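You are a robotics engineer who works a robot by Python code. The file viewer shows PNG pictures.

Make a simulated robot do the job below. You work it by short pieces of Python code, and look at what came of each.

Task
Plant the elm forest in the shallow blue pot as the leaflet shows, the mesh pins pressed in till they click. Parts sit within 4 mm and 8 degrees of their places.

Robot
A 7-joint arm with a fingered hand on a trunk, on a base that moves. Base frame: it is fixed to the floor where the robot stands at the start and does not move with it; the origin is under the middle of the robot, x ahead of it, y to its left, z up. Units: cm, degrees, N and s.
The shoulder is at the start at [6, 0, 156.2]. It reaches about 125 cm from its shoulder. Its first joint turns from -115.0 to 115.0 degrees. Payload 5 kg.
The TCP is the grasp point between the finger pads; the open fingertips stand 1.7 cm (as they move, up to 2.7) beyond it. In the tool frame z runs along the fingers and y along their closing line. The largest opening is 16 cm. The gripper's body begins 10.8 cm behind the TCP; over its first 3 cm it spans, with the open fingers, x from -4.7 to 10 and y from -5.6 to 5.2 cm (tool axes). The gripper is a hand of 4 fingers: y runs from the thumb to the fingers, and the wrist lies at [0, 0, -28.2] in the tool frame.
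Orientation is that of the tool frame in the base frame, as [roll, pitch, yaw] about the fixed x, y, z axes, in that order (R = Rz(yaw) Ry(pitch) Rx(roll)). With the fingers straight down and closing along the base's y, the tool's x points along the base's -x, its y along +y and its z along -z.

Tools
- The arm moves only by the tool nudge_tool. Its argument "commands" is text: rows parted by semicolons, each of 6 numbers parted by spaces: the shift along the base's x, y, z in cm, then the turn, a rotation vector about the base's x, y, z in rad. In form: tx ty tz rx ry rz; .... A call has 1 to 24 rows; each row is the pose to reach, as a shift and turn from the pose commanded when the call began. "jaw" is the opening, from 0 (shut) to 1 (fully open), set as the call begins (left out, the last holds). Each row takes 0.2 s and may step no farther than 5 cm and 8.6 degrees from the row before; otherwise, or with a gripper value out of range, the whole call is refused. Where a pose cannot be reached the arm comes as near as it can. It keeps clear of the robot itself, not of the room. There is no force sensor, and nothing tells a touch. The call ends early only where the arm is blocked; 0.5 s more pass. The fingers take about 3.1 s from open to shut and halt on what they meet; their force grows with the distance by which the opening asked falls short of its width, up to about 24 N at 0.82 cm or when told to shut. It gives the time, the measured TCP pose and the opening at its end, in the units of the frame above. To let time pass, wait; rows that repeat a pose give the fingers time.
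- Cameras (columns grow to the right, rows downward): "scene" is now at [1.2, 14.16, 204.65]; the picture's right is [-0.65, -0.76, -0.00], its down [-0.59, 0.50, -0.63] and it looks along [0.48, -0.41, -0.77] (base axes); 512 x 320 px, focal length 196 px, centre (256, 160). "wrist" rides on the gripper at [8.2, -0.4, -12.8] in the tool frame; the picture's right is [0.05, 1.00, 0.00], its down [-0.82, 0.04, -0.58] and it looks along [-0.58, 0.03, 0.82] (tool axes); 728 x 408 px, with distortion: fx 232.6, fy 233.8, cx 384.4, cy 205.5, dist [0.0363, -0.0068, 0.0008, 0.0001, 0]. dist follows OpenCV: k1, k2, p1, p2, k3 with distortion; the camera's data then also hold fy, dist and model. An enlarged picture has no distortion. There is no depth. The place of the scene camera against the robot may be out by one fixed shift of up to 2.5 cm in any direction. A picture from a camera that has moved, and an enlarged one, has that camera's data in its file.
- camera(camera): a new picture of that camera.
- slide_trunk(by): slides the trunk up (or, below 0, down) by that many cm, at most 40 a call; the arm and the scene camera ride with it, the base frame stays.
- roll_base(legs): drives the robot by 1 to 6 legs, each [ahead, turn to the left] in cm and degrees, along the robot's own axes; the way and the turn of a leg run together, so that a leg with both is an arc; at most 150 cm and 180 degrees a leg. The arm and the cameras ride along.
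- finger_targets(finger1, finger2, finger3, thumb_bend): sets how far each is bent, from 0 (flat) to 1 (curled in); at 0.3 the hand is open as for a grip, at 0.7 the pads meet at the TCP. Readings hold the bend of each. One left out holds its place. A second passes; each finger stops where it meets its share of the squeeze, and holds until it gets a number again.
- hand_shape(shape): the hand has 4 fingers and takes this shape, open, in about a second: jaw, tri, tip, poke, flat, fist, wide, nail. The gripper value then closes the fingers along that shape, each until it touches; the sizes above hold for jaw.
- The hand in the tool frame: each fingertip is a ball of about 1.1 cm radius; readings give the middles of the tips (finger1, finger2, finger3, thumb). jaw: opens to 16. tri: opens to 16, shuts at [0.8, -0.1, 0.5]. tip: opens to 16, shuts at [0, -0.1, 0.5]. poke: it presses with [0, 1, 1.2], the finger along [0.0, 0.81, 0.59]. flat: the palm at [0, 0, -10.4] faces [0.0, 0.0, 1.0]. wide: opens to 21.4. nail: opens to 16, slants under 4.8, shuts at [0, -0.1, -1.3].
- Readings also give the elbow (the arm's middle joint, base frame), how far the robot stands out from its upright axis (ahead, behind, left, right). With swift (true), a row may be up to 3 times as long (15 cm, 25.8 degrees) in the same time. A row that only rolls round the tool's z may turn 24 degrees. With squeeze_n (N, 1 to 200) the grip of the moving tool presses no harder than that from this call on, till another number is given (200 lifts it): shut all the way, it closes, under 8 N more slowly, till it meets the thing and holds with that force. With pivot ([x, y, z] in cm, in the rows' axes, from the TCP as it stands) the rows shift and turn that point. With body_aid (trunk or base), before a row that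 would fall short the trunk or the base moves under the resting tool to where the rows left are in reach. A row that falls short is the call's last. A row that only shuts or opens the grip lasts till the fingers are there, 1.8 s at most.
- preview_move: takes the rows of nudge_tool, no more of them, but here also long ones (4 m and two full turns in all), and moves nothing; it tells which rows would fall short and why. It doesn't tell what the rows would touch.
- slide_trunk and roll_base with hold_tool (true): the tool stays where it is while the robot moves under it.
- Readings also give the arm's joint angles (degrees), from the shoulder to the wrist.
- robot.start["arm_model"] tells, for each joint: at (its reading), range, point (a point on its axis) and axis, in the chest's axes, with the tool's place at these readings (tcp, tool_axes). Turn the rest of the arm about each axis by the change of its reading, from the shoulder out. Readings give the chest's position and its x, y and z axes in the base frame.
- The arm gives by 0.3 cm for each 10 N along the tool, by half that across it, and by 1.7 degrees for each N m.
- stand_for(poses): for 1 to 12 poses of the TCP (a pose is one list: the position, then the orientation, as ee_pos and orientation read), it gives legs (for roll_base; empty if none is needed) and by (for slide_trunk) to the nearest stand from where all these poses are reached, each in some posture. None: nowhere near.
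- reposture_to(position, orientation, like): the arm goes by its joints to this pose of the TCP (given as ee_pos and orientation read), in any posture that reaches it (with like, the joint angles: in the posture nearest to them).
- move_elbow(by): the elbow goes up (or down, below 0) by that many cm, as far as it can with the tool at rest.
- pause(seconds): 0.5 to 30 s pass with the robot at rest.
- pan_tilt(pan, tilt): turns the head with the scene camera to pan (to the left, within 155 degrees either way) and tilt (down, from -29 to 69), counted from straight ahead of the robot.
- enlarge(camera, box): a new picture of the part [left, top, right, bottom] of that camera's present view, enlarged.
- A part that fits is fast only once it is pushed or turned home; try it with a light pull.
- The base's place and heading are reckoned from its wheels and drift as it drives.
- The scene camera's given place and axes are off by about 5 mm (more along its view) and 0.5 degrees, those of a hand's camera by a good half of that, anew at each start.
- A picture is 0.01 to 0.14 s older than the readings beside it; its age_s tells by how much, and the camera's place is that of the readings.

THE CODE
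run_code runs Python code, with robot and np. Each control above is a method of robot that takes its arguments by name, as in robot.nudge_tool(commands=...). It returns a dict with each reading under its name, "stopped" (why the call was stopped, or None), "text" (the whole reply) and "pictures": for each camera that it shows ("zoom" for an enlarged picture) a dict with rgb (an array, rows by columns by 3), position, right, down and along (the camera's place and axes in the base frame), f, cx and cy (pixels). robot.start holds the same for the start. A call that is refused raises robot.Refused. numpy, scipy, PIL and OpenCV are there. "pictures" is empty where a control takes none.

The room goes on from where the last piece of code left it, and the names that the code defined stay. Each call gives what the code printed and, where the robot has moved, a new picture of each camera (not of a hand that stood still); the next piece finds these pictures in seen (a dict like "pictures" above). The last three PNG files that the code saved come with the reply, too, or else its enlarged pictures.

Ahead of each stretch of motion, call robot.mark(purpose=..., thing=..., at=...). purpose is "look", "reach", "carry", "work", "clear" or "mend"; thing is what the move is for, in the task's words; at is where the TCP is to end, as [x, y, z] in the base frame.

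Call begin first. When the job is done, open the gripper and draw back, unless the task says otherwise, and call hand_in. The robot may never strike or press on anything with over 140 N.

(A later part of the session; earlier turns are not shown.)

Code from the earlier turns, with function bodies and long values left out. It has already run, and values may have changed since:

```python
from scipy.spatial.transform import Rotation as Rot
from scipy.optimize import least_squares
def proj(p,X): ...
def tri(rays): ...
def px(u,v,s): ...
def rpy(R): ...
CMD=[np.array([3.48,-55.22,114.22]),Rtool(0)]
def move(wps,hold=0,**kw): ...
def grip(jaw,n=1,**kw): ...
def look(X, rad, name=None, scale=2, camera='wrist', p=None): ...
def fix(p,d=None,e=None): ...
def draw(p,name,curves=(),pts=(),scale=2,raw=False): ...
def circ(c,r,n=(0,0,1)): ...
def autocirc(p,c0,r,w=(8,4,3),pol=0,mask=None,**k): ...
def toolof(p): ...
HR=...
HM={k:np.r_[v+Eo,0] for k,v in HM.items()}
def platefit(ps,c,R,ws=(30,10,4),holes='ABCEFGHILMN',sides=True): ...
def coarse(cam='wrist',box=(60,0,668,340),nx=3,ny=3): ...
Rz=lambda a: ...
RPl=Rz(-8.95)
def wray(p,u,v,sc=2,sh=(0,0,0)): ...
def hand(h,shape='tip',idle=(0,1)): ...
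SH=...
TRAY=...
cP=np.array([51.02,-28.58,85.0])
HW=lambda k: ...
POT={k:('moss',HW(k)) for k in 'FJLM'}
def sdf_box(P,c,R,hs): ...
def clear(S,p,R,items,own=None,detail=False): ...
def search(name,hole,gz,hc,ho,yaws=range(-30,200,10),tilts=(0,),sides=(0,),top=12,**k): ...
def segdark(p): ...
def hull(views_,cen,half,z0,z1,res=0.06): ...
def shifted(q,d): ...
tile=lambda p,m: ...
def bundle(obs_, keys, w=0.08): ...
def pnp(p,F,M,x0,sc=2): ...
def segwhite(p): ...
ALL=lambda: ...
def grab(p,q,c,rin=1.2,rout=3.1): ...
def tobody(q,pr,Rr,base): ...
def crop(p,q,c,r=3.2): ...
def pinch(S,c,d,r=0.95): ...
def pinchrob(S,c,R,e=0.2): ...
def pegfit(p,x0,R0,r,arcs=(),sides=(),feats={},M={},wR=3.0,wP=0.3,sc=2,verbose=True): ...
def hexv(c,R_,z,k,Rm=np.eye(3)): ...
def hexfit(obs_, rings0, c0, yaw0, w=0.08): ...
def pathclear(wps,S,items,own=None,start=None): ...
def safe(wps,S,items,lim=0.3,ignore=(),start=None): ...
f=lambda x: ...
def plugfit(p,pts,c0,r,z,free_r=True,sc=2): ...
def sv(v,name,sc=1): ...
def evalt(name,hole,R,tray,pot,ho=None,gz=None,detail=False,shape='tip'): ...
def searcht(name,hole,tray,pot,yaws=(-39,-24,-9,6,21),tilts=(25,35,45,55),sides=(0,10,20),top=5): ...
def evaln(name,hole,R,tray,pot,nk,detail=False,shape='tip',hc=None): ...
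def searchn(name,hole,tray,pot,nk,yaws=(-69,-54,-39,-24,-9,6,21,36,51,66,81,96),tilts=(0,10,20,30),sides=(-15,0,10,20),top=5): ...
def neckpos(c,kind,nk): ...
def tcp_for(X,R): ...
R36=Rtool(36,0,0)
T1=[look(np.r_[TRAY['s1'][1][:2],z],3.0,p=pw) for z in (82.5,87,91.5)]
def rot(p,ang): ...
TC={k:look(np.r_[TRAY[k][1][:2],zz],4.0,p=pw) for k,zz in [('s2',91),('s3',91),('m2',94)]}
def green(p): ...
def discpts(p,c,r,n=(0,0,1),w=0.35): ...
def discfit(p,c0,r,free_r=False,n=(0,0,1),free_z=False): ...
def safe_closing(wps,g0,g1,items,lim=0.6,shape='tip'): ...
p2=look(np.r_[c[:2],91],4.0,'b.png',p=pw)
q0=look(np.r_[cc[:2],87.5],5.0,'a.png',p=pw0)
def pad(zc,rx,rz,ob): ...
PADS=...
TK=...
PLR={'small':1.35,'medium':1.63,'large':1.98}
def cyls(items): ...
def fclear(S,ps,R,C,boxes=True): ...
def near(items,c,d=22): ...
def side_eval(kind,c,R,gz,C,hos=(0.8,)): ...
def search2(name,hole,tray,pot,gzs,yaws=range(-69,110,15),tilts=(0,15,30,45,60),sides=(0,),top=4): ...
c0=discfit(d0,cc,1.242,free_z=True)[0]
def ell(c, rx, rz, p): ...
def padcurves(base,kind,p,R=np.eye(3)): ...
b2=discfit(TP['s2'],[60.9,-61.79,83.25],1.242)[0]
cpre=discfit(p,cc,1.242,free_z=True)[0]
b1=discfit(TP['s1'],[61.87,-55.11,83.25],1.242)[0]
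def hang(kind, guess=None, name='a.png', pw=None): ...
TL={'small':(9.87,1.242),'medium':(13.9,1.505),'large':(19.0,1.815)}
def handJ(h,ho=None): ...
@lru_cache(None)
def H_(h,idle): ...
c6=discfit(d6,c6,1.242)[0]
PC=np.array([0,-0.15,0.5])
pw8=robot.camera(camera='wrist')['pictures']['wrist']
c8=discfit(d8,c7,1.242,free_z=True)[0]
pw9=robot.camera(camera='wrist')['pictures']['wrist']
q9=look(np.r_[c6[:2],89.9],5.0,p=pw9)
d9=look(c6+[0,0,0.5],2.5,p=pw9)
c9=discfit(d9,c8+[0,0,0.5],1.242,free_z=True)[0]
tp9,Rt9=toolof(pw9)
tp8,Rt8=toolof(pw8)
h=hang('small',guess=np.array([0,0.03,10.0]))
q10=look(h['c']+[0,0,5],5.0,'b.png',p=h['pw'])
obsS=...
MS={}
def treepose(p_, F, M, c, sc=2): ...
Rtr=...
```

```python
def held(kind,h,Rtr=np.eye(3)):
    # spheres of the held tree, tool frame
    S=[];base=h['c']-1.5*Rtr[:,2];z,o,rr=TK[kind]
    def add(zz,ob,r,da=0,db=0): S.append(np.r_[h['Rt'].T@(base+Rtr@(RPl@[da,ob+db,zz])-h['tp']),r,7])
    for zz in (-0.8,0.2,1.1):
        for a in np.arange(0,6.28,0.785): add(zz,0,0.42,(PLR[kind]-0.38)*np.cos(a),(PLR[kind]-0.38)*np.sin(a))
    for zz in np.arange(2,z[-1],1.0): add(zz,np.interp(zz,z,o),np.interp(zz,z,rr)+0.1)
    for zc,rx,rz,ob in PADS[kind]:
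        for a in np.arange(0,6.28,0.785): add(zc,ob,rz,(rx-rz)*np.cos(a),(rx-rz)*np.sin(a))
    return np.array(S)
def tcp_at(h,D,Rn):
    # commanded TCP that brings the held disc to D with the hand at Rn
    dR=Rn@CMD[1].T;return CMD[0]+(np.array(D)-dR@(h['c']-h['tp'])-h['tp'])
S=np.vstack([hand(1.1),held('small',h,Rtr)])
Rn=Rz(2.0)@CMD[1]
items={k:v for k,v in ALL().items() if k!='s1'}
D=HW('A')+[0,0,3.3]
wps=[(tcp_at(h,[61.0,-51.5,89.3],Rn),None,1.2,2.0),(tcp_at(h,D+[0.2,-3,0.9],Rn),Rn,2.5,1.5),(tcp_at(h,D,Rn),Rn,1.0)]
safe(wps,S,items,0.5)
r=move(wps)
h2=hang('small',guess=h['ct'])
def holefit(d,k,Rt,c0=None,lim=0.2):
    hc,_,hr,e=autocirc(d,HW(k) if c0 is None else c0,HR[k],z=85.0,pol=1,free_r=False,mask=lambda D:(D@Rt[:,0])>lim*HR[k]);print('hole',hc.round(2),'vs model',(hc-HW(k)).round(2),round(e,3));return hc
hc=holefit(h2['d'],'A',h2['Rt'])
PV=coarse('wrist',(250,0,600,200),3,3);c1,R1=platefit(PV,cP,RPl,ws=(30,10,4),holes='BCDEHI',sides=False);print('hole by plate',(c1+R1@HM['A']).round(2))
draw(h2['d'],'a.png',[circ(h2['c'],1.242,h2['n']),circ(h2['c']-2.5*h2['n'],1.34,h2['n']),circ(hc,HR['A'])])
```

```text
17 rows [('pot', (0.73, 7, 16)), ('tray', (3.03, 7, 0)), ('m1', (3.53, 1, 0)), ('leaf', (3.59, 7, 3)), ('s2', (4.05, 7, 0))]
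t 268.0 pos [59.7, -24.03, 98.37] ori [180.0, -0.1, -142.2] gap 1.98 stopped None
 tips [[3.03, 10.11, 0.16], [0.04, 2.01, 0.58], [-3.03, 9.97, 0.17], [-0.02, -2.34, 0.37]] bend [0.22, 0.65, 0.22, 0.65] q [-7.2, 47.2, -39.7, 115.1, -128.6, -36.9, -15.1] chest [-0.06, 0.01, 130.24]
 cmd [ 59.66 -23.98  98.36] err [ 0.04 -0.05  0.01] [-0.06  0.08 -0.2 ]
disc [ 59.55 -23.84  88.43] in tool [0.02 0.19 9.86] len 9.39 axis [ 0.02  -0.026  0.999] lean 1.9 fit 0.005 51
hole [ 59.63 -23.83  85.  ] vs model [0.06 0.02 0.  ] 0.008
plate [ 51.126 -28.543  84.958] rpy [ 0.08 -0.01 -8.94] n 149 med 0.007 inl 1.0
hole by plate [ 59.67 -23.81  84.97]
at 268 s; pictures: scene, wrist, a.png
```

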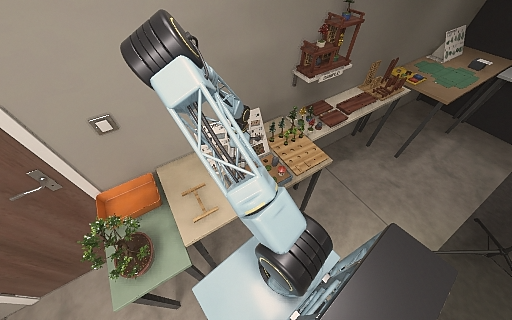

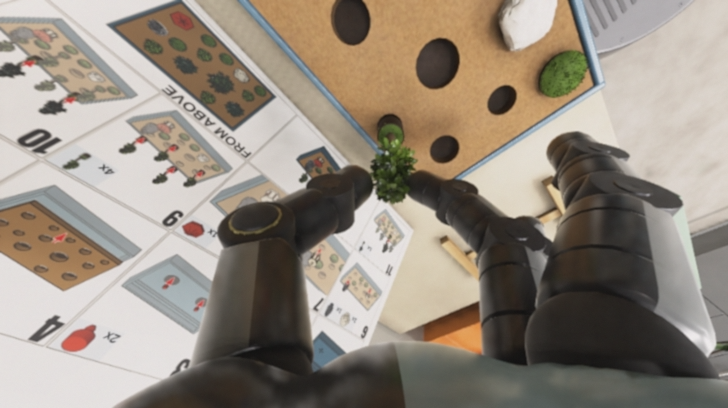

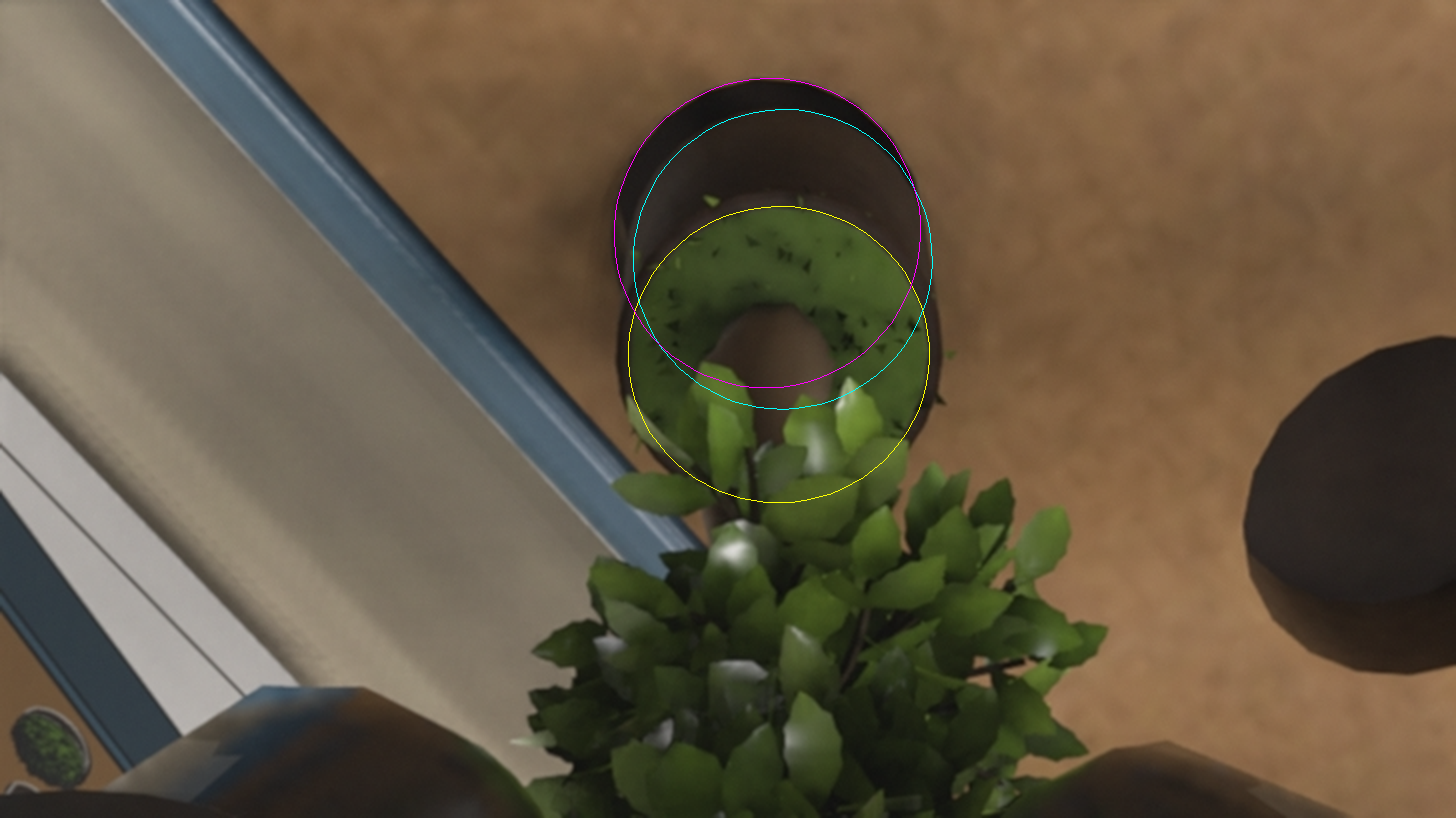

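```python
def sink(h,hc,n=None,zend=85.93,step=0.35):
    n=h['n'] if n is None else np.array(n)
    b=h['c']-2.2*n;dxy=np.r_[hc[:2]-b[:2],0];dz=zend-h['c'][2];print('corr',dxy.round(2),'down',round(dz,2))
    top=h['c'][2]-2.7-85.0
    return [(CMD[0]+dxy+[0,0,-max(top-0.35,0.05)],None,0.3),(CMD[0]+dxy+[0,0,dz],None,step)]
r=move(sink(h2,(hc+c1+R1@HM['A'])/2,[0.012,-0.013,1]))
h3=hang('small',guess=h2['ct'])
```

```text
corr [ 0.12 -0.01  0.  ] down -2.5
t 270.0 pos [59.91, -24.04, 95.89] ori [180.0, -0.1, -142.2] gap 1.98 stopped None
 tips [[3.03, 10.11, 0.16], [0.04, 2.01, 0.58], [-3.03, 9.97, 0.17], [-0.02, -2.34, 0.37]] bend [0.22, 0.65, 0.22, 0.65] q [-5.8, 49.4, -37.7, 114.5, -126.4, -35.3, -16.6] chest [-0.04, 0.02, 130.23]
 cmd [ 59.78 -23.99  95.85] err [ 0.13 -0.05  0.04] [-0.06  0.08 -0.2 ]
disc [ 59.58 -23.71  85.77] in tool [-0.01  0.2  10.  ] len 9.53 axis [ 0.019 -0.028  0.999] lean 1.9 fit 0.006 52
at 270 s; pictures: scene, wrist, a.png
```

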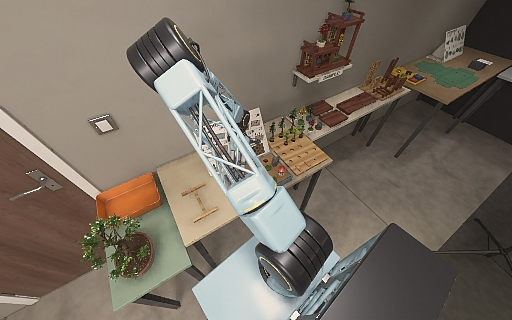

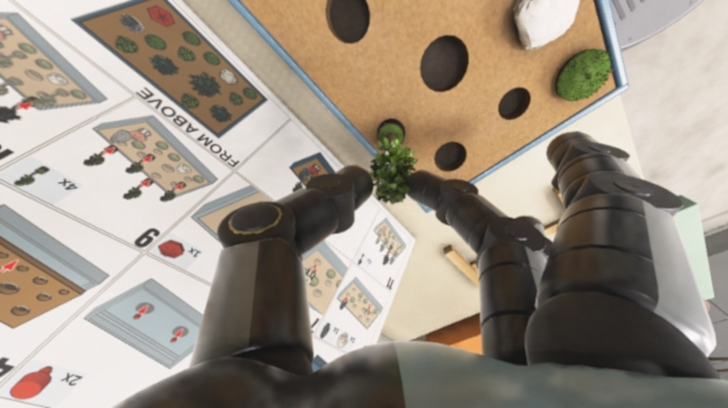

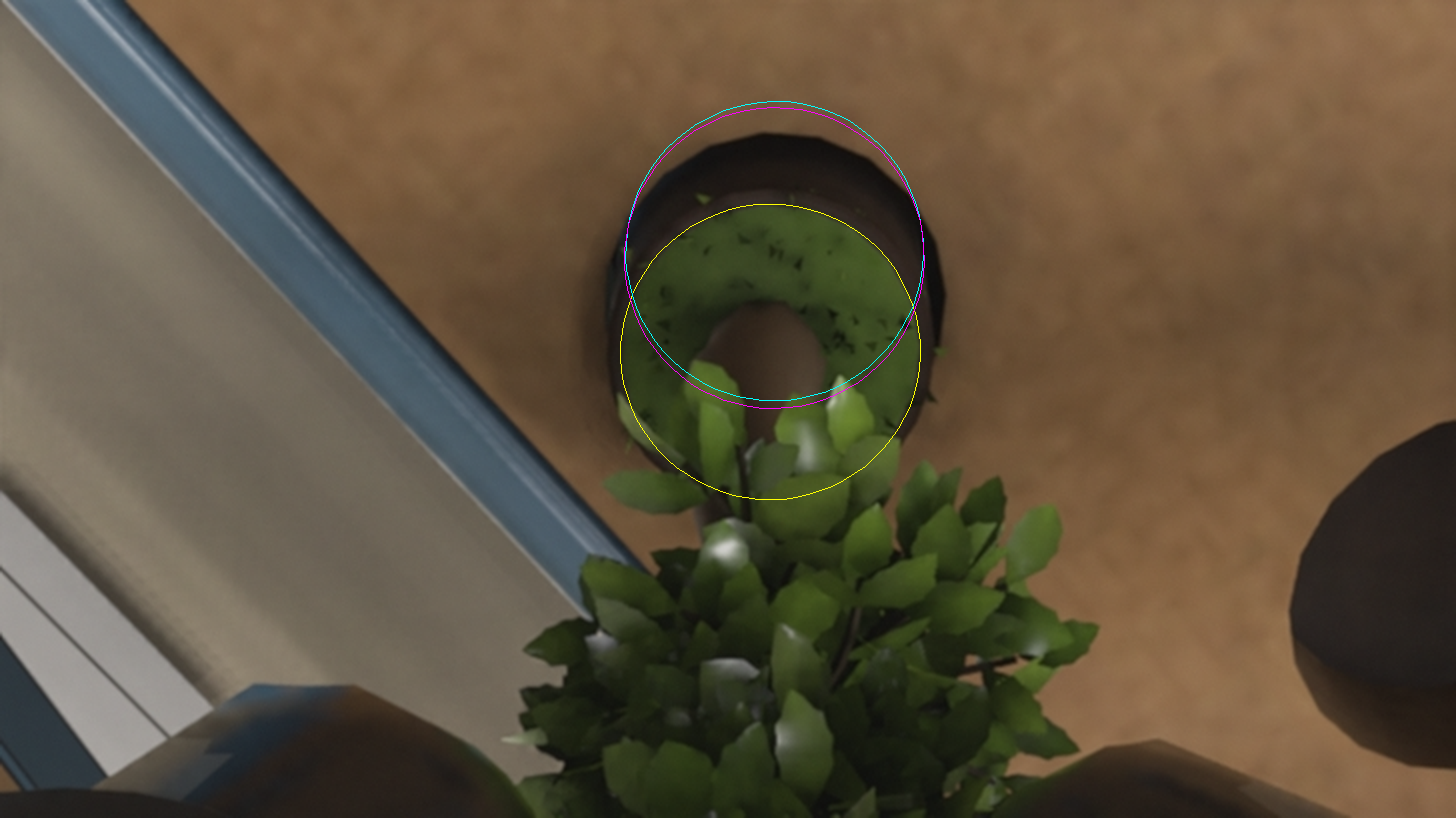

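```python
robot.mark(purpose='clear',thing='small tree',at=list(CMD[0]+[0,0,4]))
r=grip(0.26,n=3)
pw=robot.camera(camera='wrist')['pictures']['wrist']
d=look(h3['c'],2.7,p=pw);cA=discfit(d,h3['c'],1.242,free_z=True)[0];print('disc',cA.round(2))
hc=holefit(d,'A',toolof(pw)[1])
qA=look(cA+[0,0,5],5.0,'a.png',p=pw)
```

```text
t 272.0 pos [59.91, -24.03, 95.9] ori [180.0, 0.0, -142.2] gap 4.07 stopped None
 tips [[3.01, 12.51, -1.46], [0.06, 3.15, 0.62], [-3.07, 12.32, -1.3], [0.04, -3.28, 0.51]] bend [0.01, 0.6, 0.02, 0.6] q [-5.8, 49.4, -37.7, 114.5, -126.4, -35.3, -16.6] chest [-0.06, 0.01, 130.23]
 cmd [ 59.78 -23.99  95.85] err [ 0.13 -0.04  0.05] [ 0.   0.  -0.2]
disc [ 59.57 -23.66  85.76]
hole [ 59.42 -23.79  85.  ] vs model [-0.15  0.06  0.  ] 0.005
at 272 s; pictures: scene, wrist, a.png
```

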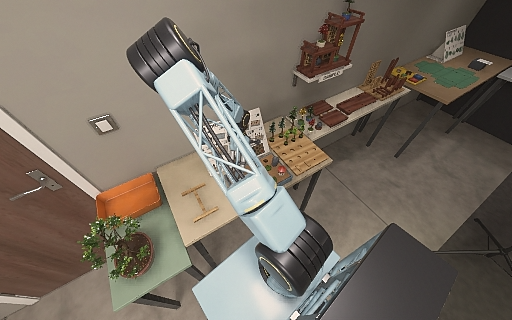

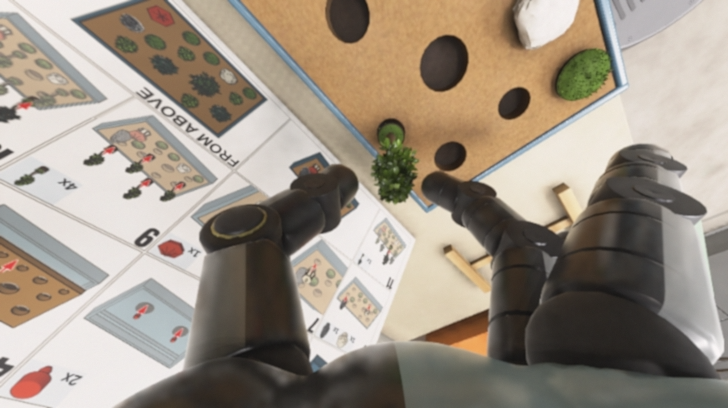

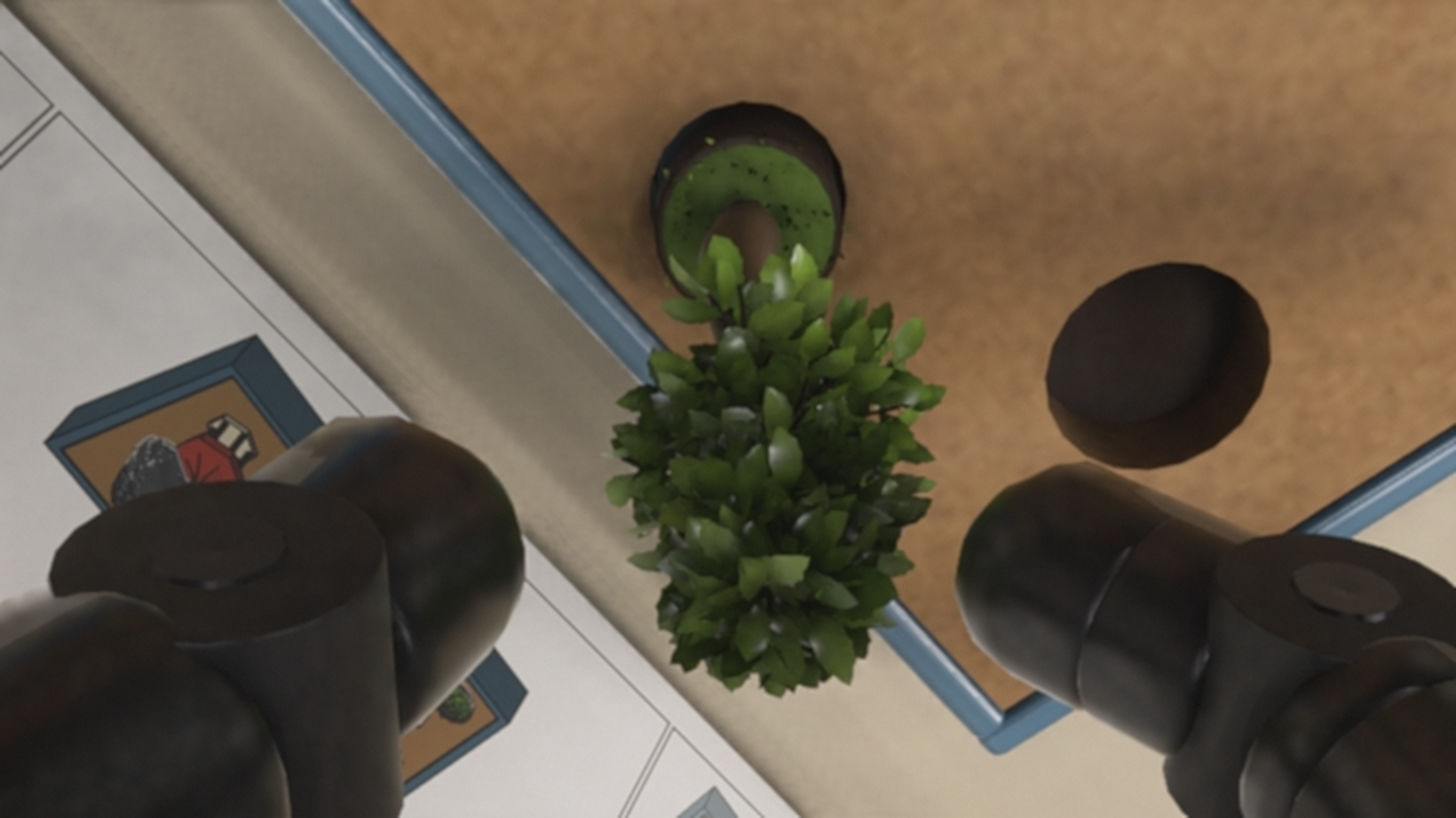

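```python
treepose(qA,{'L1':(662,307),'L2':(718,236),'L3':(801,244),'L4':(920,320),'L5':(946,390),'L6':(616,402),'T':(768,605)},MS,cA)
POT['A']=('small',HW('A')-[0,0,0.6]);del TRAY['s1']
PADS['small']=[(7.7,1.75,0.85,0.3),(9.6,1.45,0.75,0.45),(11.3,1.15,0.8,0.0)]
def rebuild():
    for k in PADS:
        z,o,rr=TK[k];zs=np.arange(1.5,z[-1],1.0)
        SH[k]=[(PLR[k],0,1.55,0)]+[(np.interp(a+0.5,z,rr),a,a+1,np.interp(a+0.5,z,o)) for a in zs]+sum([pad(*q) for q in PADS[k]],[])
rebuild()
TRAY['s2']=('small',[60.55,-61.68,81.65]);TRAY['s3']=('small',[59.6,-68.25,81.65])
So=hand(2.05,'tip',(0,))
w1=[(CMD[0]+[0,0,3.4],None,1.2)]
safe(w1,So,ALL(),0.3)
r=move(w1)
G=np.array(TRAY['s2'][1])+[0,0,1.5+9.4]-R36@PC
robot.mark(purpose='reach',thing='small tree',at=list(G))
wps=[(G+[0,5,5.5],R36,4.0,3.0),(G+[0,0,3.0],R36,1.8)]
safe(wps,So,ALL(),0.5)
r=move(wps)
def aim(kind,c0,hgt,name='a.png'):
    pw=robot.camera(camera='wrist')['pictures']['wrist'];rd=TL[kind][1];tp,Rt=toolof(pw)
    d=look(c0,rd*2.1,p=pw);cz=discfit(d,c0,rd,free_z=True)[0];z=(cz[2]+83.05)/2;c,_,e,n=discfit(d,np.r_[cz[:2],z],rd)
    off_=Rt.T@(c+[0,0,hgt]-tp)-PC;print('disc',c.round(2),'free z',cz[2].round(2),'n',n,'grip point from pinch (tool)',off_.round(2))
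    q=look(c+[0,0,hgt*0.6],hgt*0.53,p=pw)
    if name: draw(q,name,[circ(c,rd)],[c+[0,0,hgt+0.5]])
    return dict(pw=pw,d=d,q=q,c=c,tp=tp,Rt=Rt,G=CMD[0]+Rt@off_)
a=aim('small',np.r_[TRAY['s2'][1][:2],83.1],9.4)
```

```text
tree rpy [-0.1  0.2 -0.9] axis [0.003 0.002 1.   ] res 1.15 dd -0.16
3 rows [('A', (0.69, 2, 0)), ('pot', (9.61, 2, 0)), ('K', (10.23, 3, 0)), ('J', (10.76, 3, 0)), ('leaf', (11.05, 1, 0))]
t 273.0 pos [59.57, -23.88, 99.15] ori [180.0, 0.0, -142.2] gap 4.07 stopped None
 tips [[3.01, 12.51, -1.46], [0.06, 3.15, 0.62], [-3.07, 12.32, -1.3], [0.04, -3.28, 0.51]] bend [0.01, 0.6, 0.02, 0.6] q [-8.1, 46.6, -40.8, 115.2, -129.1, -37.8, -14.5] chest [-0.09, 0.03, 130.23]
 cmd [ 59.78 -23.99  99.25] err [-0.21  0.11 -0.1 ] [ 0.   0.  -0.2]
12 rows [('A', (1.32, 2, 0)), ('s2', (1.8, 1, 11)), ('m2', (2.28, 1, 11)), ('big', (2.91, 1, 11)), ('s3', (3.25, 1, 11))]
t 275.8 pos [60.33, -61.44, 95.84] ori [180.0, 0.2, -144.1] gap 4.08 stopped None
 tips [[3.01, 12.51, -1.46], [0.06, 3.15, 0.62], [-3.07, 12.32, -1.3], [0.04, -3.28, 0.51]] bend [0.01, 0.6, 0.02, 0.6] q [26.3, 66.9, -41.2, 73.0, -133.5, -57.0, -21.1] chest [0.01, -0.04, 130.17]
 cmd [ 60.46 -61.56  96.05] err [-0.13  0.12 -0.21] [ 0.12 -0.16 -0.1 ]
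disc [ 60.66 -61.6   83.11] free z 83.16 n 41 grip point from pinch (tool) [-0.05 -0.15  3.03]
at 276 s; pictures: scene, wrist, a.png
```

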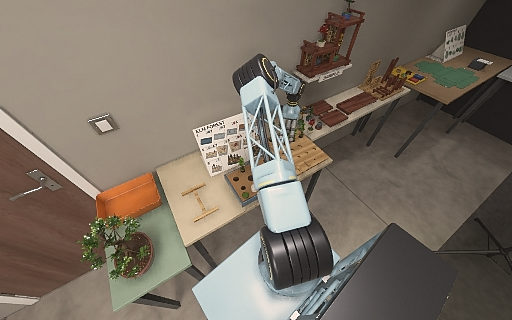

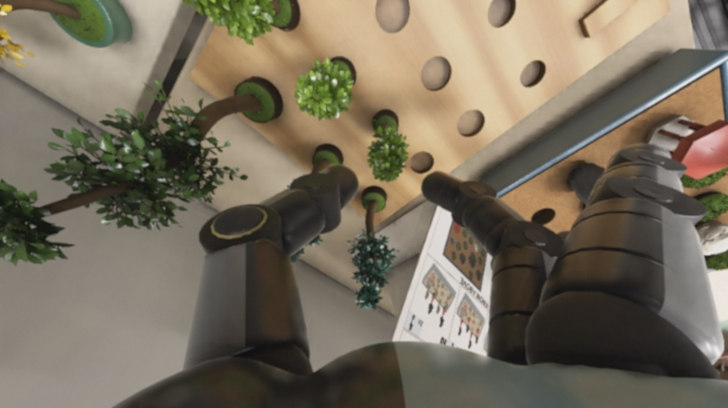

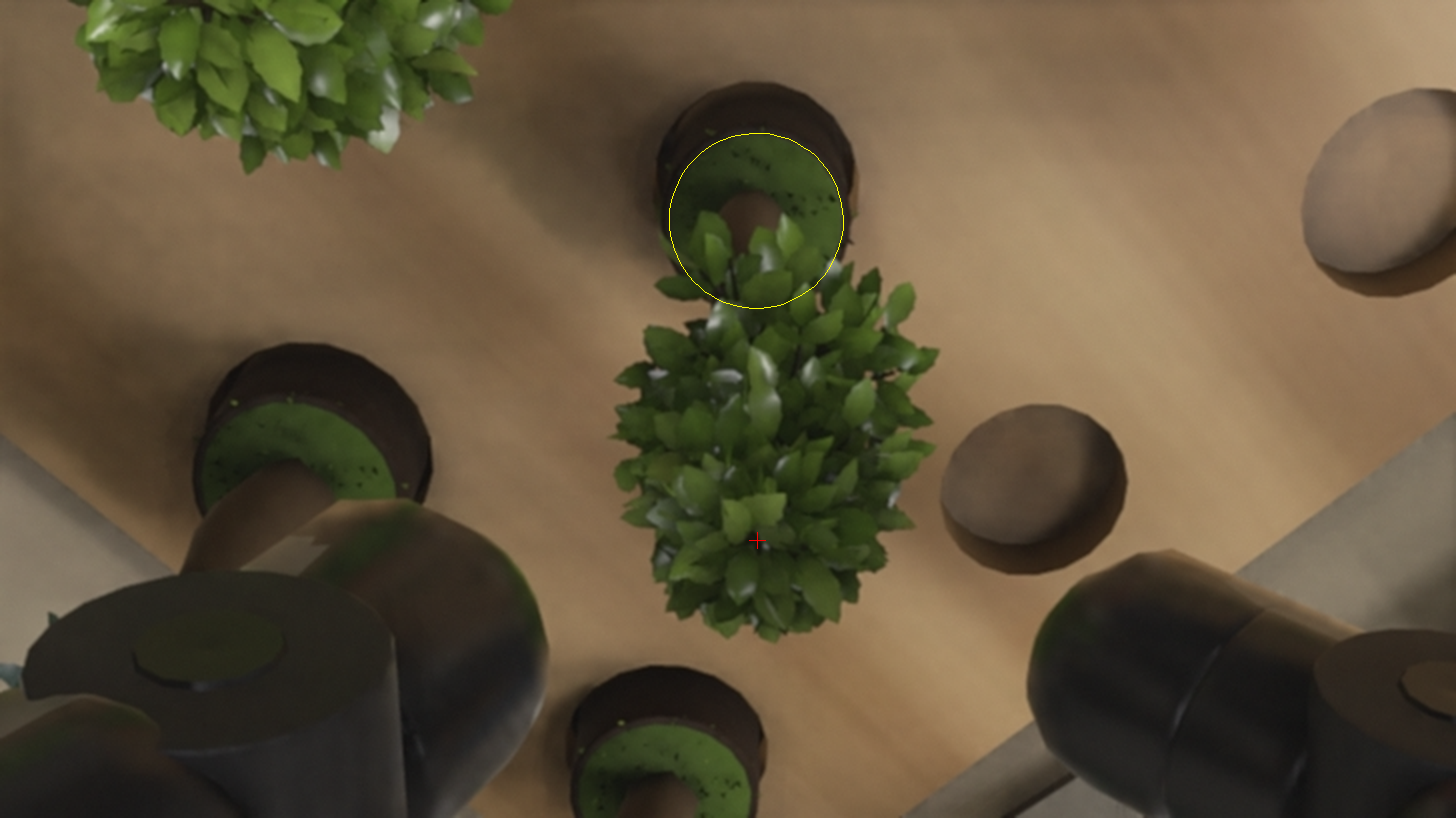

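```python
BV=dict(pw=a['pw'],disc=look(np.r_[TRAY['big'][1][:2],83.15],3.5,p=a['pw']),top=look(np.r_[TRAY['big'][1][:2],101.5],3.0,p=a['pw']),mid=look(np.r_[TRAY['big'][1][:2],96.5],5.5,p=a['pw']))
MV=dict(pw=a['pw'],disc=look(np.r_[TRAY['m1'][1][:2],83.15],3.0,p=a['pw']),top=look(np.r_[TRAY['m1'][1][:2],94.5],4.2,p=a['pw']))
B={k:v for k,v in ALL().items() if k!='s2'}
G=a['G']+[0,0,0.05]
wps=[(np.r_[G[:2],G[2]+1.8],None,0.8),(G,None,0.7)]
safe(wps,So,B,0.6)
r=move(wps)
a2=aim('small',a['c'],9.45)
```

```text
5 rows [('m2', (1.42, 1, 4)), ('big', (1.91, 1, 4)), ('s3', (2.08, 1, 4)), ('m1', (6.92, 1, 4))]
t 277.2 pos [60.52, -61.62, 92.99] ori [-179.9, 0.2, -144.1] gap 4.08 stopped None
 tips [[3.01, 12.51, -1.46], [0.06, 3.15, 0.62], [-3.07, 12.32, -1.3], [0.04, -3.28, 0.51]] bend [0.01, 0.6, 0.02, 0.6] q [26.8, 69.1, -40.6, 72.1, -132.3, -55.5, -21.4] chest [0.03, -0.05, 130.17]
 cmd [ 60.6  -61.63  93.07] err [-0.08  0.01 -0.08] [ 0.04 -0.22 -0.1 ]
disc [ 60.54 -61.69  83.08] free z 83.1 n 53 grip point from pinch (tool) [-0.02  0.11  0.01]
at 277 s; pictures: scene, wrist, a.png
```

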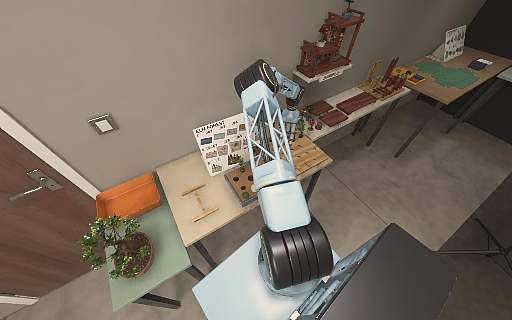

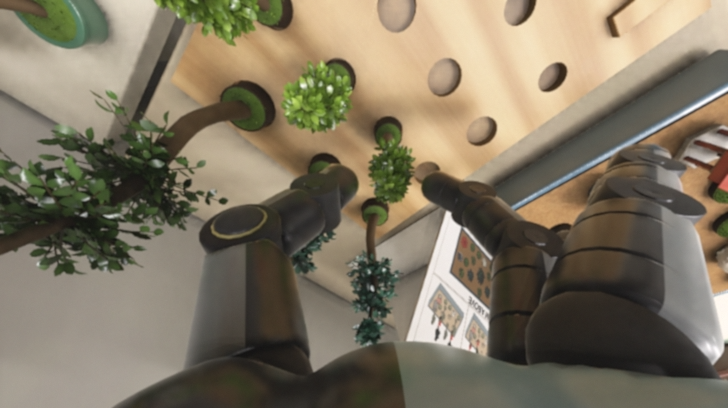

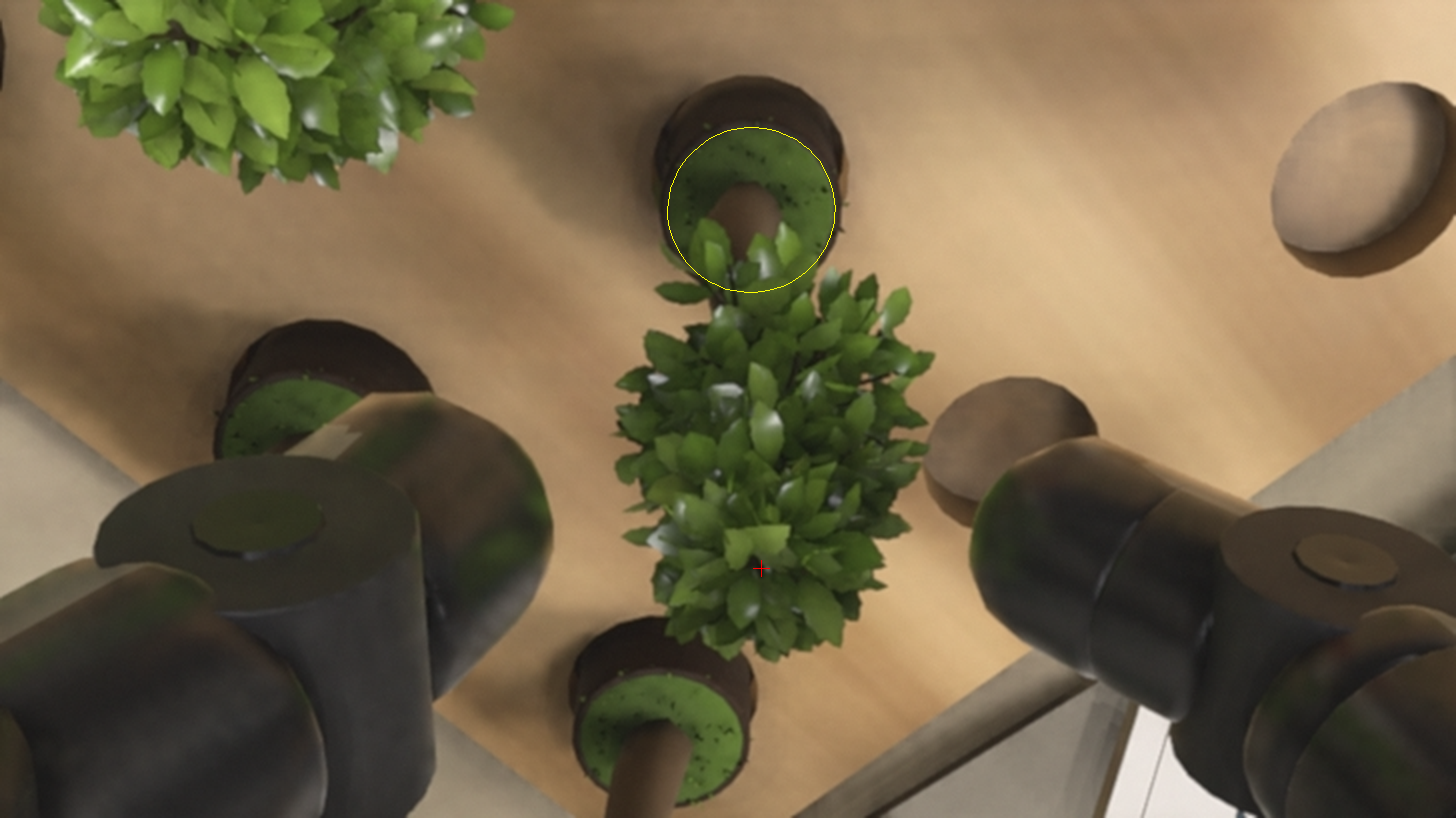

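```python
BV2=dict(pw=a2['pw'],disc=look(np.r_[TRAY['big'][1][:2],83.15],3.5,p=a2['pw']),mid=look(np.r_[TRAY['big'][1][:2],96.0],5.0,p=a2['pw']))
MV2=dict(pw=a2['pw'],disc=look(np.r_[TRAY['m1'][1][:2],83.15],3.0,p=a2['pw']),top=look(np.r_[TRAY['m1'][1][:2],94.5],4.2,p=a2['pw']))
def pinch(kind,a):
    r=grip(0.0,n=5,squeeze_n=5)
    pw=robot.camera(camera='wrist')['pictures']['wrist'];rd=TL[kind][1];tp,Rt=toolof(pw)
    d=look(a['c'],rd*2.1,p=pw);c=discfit(d,a['c'],rd)[0];sh=Rt.T@(c-a['c']);print('plug shift',sh.round(2),'gap',r['finger_gap'])
    q=look(a['c']+[0,0,TL[kind][0]*0.6],TL[kind][0]*0.53,'b.png',p=pw)
    return np.linalg.norm(sh),r['finger_gap'],Rt.T@(c-tp)
s_,g_,ct=pinch('small',a2)
assert s_<0.25 and 1.85<g_<2.4
robot.mark(purpose='carry',thing='small tree',at=list(HW('H')+[0,0,10.9]))
r=move([(CMD[0]+[0,0,0.6],None,0.2),(CMD[0]+[0,0,1.6],None,0.33),(CMD[0]+[0,0,4.0],None,0.6)])
h=hang('small',guess=ct)
q10=look(h['c']+[0,0,5],5.0,'b.png',p=h['pw'])
```

```text
t 279.6 pos [60.52, -61.61, 92.98] ori [-179.9, 0.2, -144.1] gap 2.36 stopped None
 tips [[3.03, 10.19, 0.12], [0.02, 2.22, 0.57], [-2.98, 10.76, -0.08], [0.01, -2.18, 0.43]] bend [0.21, 0.64, 0.17, 0.65] q [26.8, 69.1, -40.6, 72.1, -132.3, -55.5, -21.4] chest [0.04, -0.05, 130.17]
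 cmd [ 60.6  -61.63  93.07] err [-0.08  0.02 -0.09] [ 0.04 -0.22 -0.1 ]
plug shift [-0.02  0.27  0.  ] gap 2.36
Traceback (most recent call last):
  File "code236", line 10, in <module>
    assert s_<0.25 and 1.85<g_<2.4
           ^^^^^^^^^^^^^^^^^^^^^^^
AssertionError
at 280 s; pictures: scene, wrist, b.png
```

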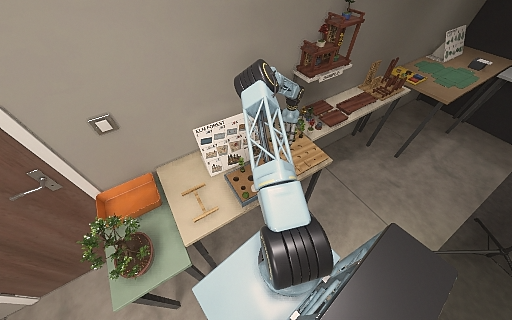

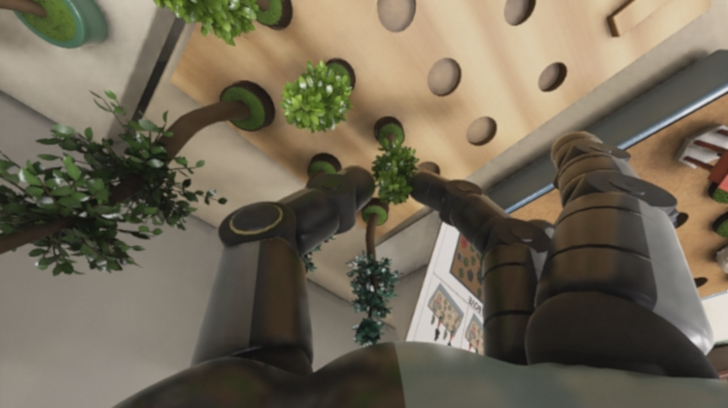

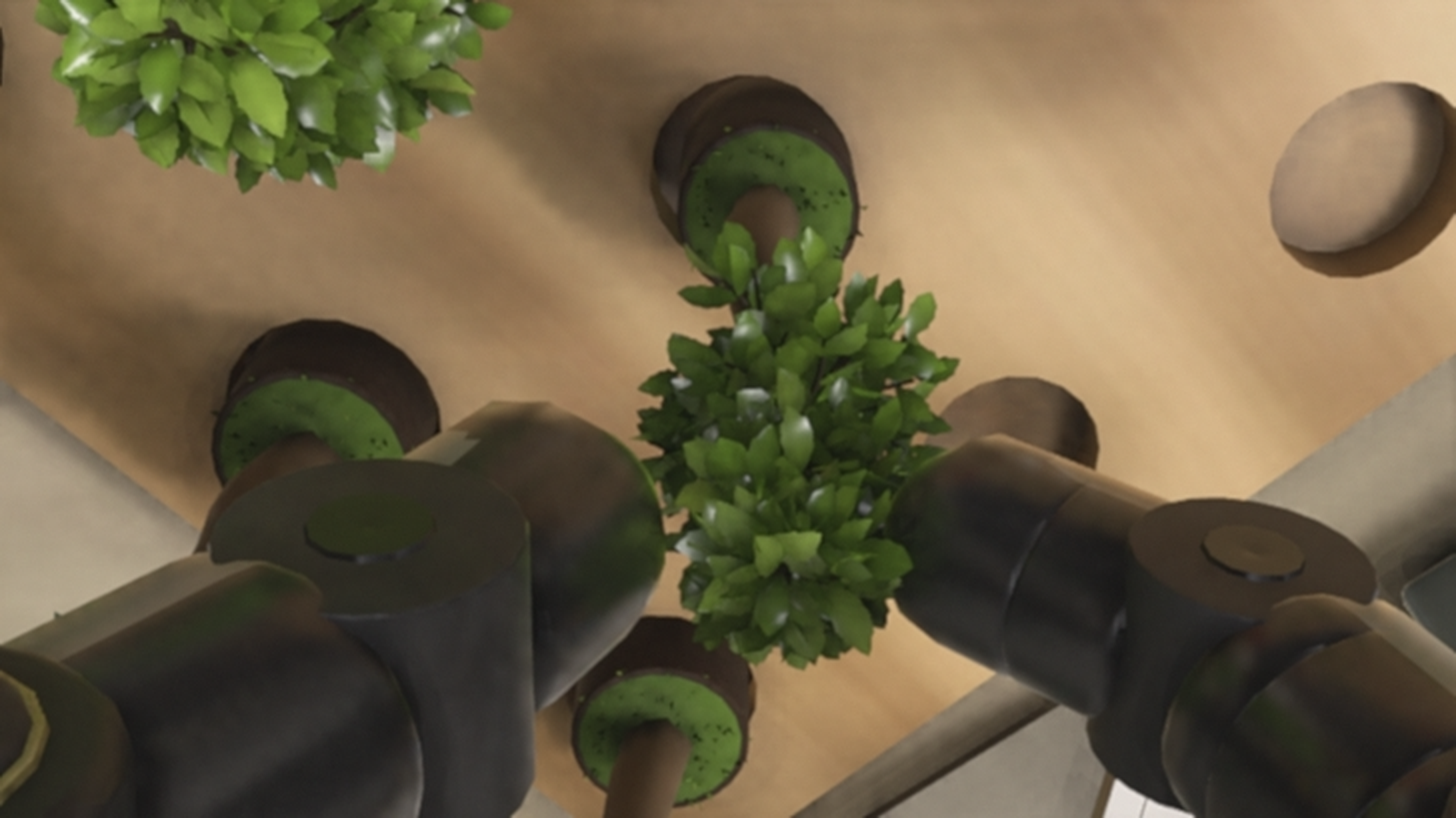

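```python
robot.mark(purpose='carry',thing='small tree',at=list(HW('H')+[0,0,10.9]))
sh=-0.12*CMD[1][:,1]
r=move([(CMD[0]+sh+[0,0,0.6],None,0.2),(CMD[0]+sh+[0,0,1.6],None,0.33),(CMD[0]+sh+[0,0,4.0],None,0.6)])
h=hang('small',guess=ct)
q10=look(h['c']+[0,0,5],5.0,'b.png',p=h['pw'])
```

```text
t 282.4 pos [60.55, -61.79, 97.02] ori [-179.9, 0.2, -144.1] gap 2.35 stopped None
 tips [[2.95, 9.92, 0.19], [0.02, 2.22, 0.57], [-3.0, 10.52, -0.02], [0.01, -2.18, 0.43]] bend [0.23, 0.64, 0.18, 0.65] q [26.1, 66.5, -42.2, 72.5, -133.3, -58.0, -21.0] chest [0.04, -0.06, 130.17]
 cmd [ 60.67 -61.73  97.07] err [-0.12 -0.06 -0.05] [ 0.04 -0.22 -0.1 ]
disc [ 60.4  -61.54  87.25] in tool [0.07 0.22 9.77] len 9.27 axis [ 0.013 -0.01   1.   ] lean 1.0 fit 0.005 55
at 282 s; pictures: scene, wrist, a.png, b.png
```

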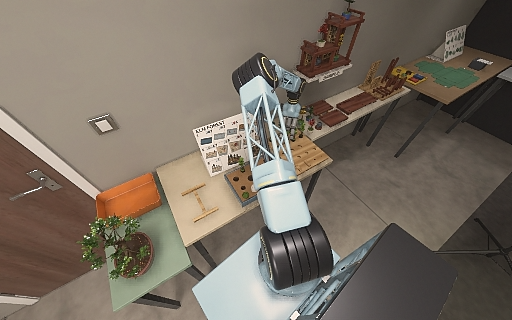

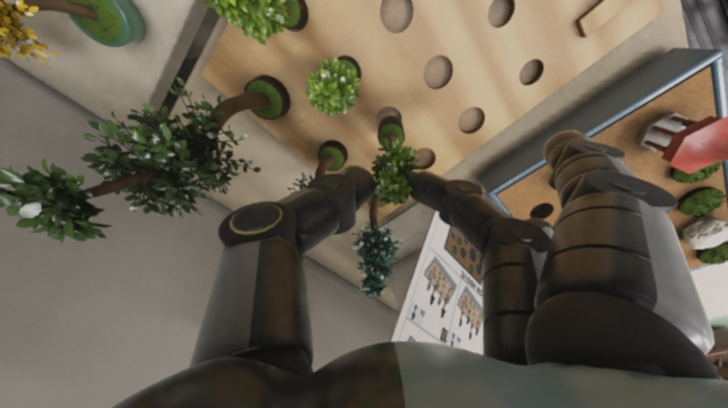

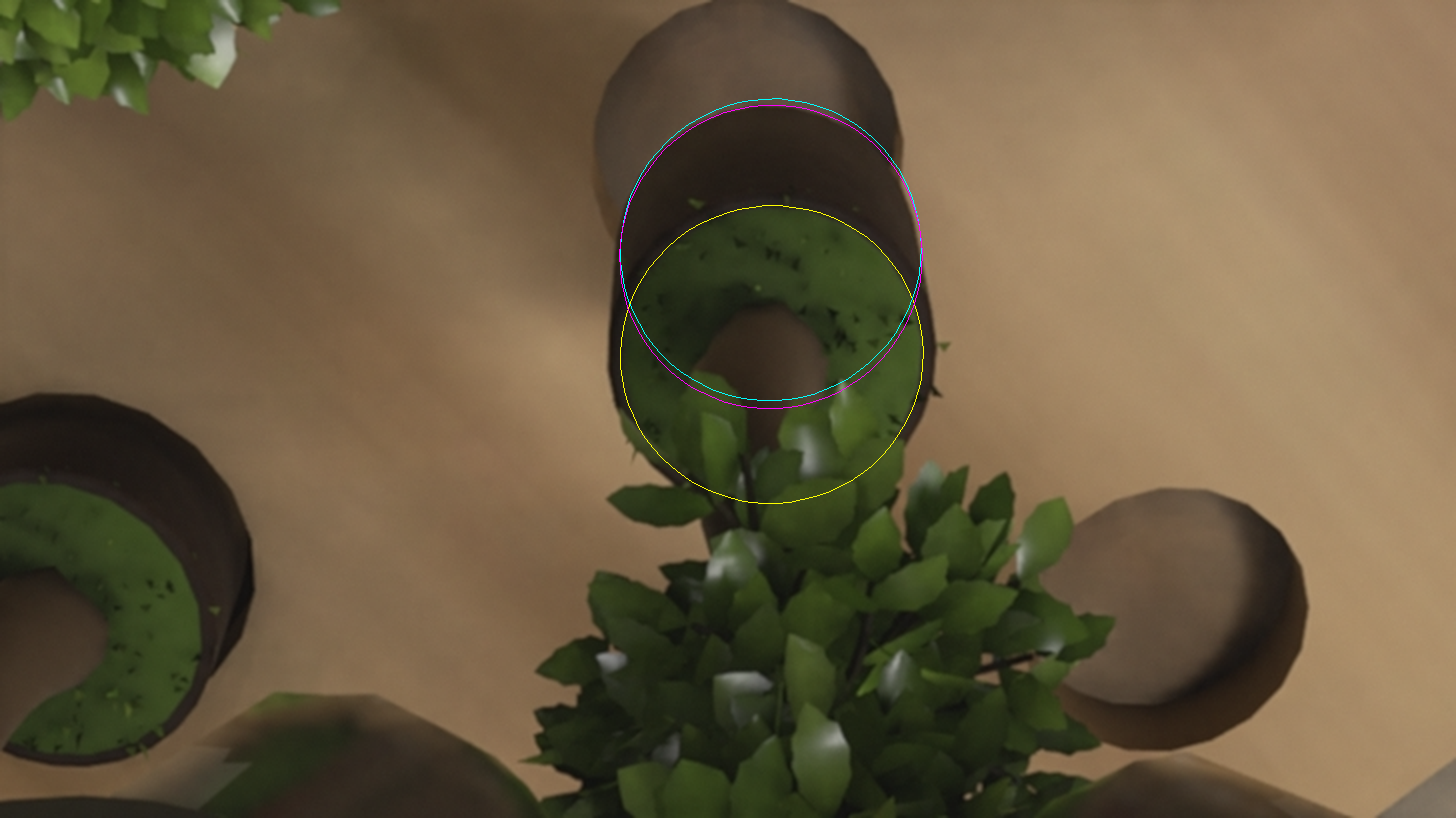

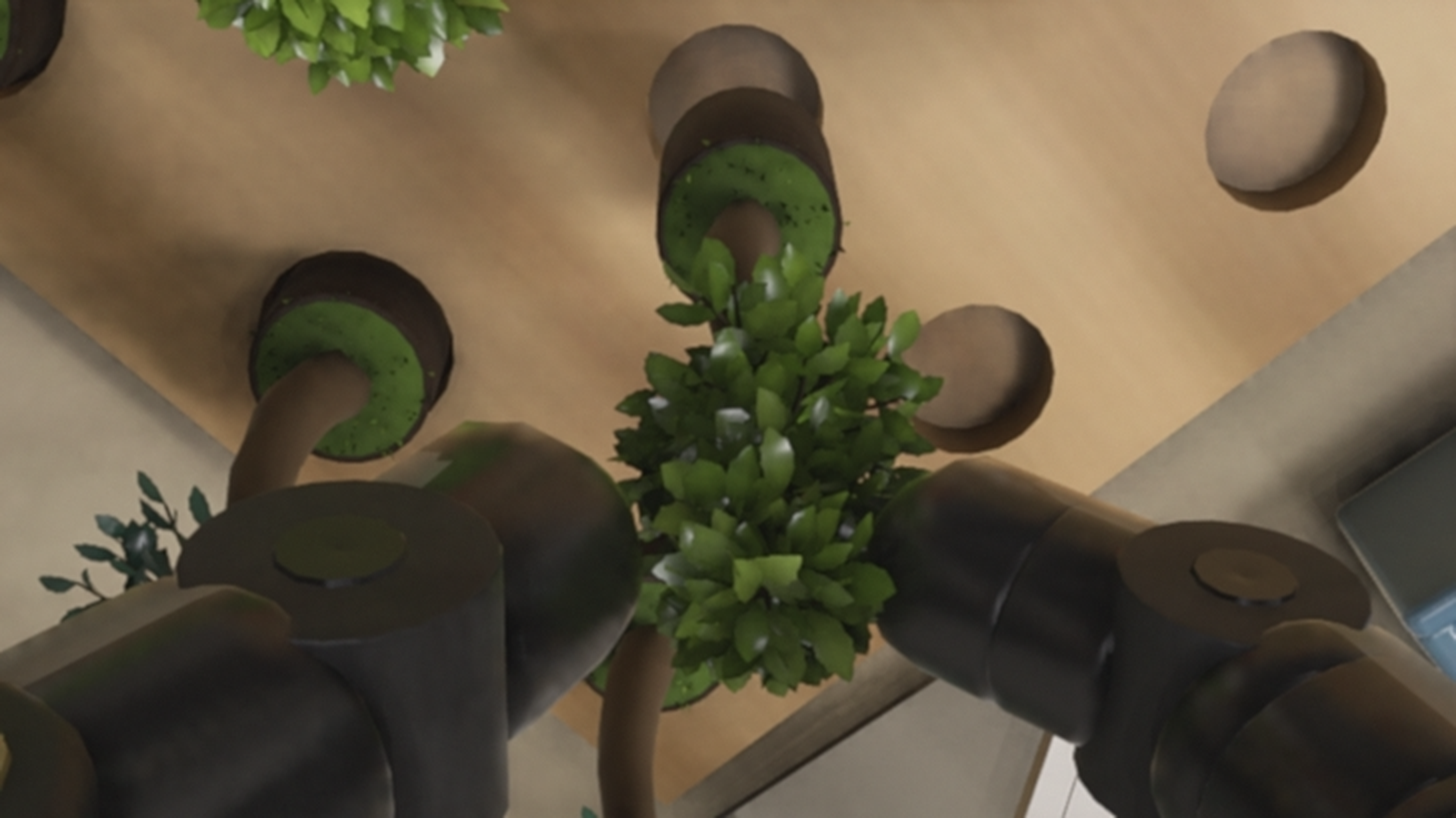

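```python
BV3=dict(pw=h['pw'],disc=look(np.r_[TRAY['big'][1][:2],83.15],3.5,p=h['pw']),top=look(np.r_[TRAY['big'][1][:2],101.8],2.6,p=h['pw']),mid=look(np.r_[TRAY['big'][1][:2],96.5],5.5,p=h['pw']))
MV3=dict(pw=h['pw'],top=look(np.r_[TRAY['m1'][1][:2],94.5],4.2,p=h['pw']))
Rtr=treepose(q10,{'L1':(656,310),'L2':(707,238),'L3':(787,246),'L4':(915,311),'L5':(942,379),'L6':(615,408),'T':(764,603)},MS,h['c'])
def upright(Rtr,yaw=-0.6,gain=1.0): return Rot.from_rotvec(gain*Rot.from_matrix(Rz(yaw)@Rtr.T).as_rotvec()).as_matrix()@CMD[1]
Rn=upright(Rtr);print(rpy(Rn).round(1))
S=np.vstack([hand(1.1),held('small',h,Rtr)])
items={k:v for k,v in ALL().items() if k!='s2'}
D=HW('H')+[0,0,3.3]
wps=[(tcp_at(h,[59.5,-52,89.5],Rn),None,1.8,3.0),(tcp_at(h,[57.0,-39,89.8],Rn),Rn,3.0,4.0),(tcp_at(h,D+[0.9,-3,1.0],Rn),Rn,3.0,1.5),(tcp_at(h,D,Rn),Rn,1.0)]
safe(wps,S,items,0.5)
r=move(wps)
h2=hang('small',guess=h['ct'])
hc=holefit(h2['d'],'H',h2['Rt'])
draw(h2['d'],'a.png',[circ(h2['c'],1.242,h2['n']),circ(h2['c']-2.5*h2['n'],1.34,h2['n']),circ(hc,HR['H'])])
```

```text
tree rpy [0.1 0.3 0.4] axis [ 0.005 -0.001  1.   ] res 1.17 dd -0.02
[-179.8    0.2 -145. ]
20 rows [('pot', (0.63, 7, 19)), ('J', (1.89, 7, 19)), ('F', (2.19, 7, 11)), ('K', (2.37, 7, 17)), ('G', (2.98, 7, 9))]
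t 286.8 pos [50.3, -16.9, 98.16] ori [-179.7, 0.3, -145.2] gap 2.35 stopped None
 tips [[2.95, 9.92, 0.19], [0.02, 2.22, 0.57], [-3.0, 10.52, -0.02], [0.01, -2.18, 0.43]] bend [0.23, 0.64, 0.18, 0.65] q [-10.6, 39.5, -36.4, 131.7, -121.5, -26.2, -19.4] chest [0.03, -0.02, 130.17]
 cmd [ 50.26 -16.98  98.12] err [0.04 0.08 0.04] [-0.01 -0.16 -0.18]
disc [ 49.97 -16.71  88.17] in tool [0.06 0.26 9.75] len 9.25 axis [ 0.012 -0.012  1.   ] lean 1.0 fit 0.006 56
hole [ 49.96 -16.79  85.  ] vs model [-0.07 -0.    0.  ] 0.005
at 287 s; pictures: scene, wrist, a.png
```

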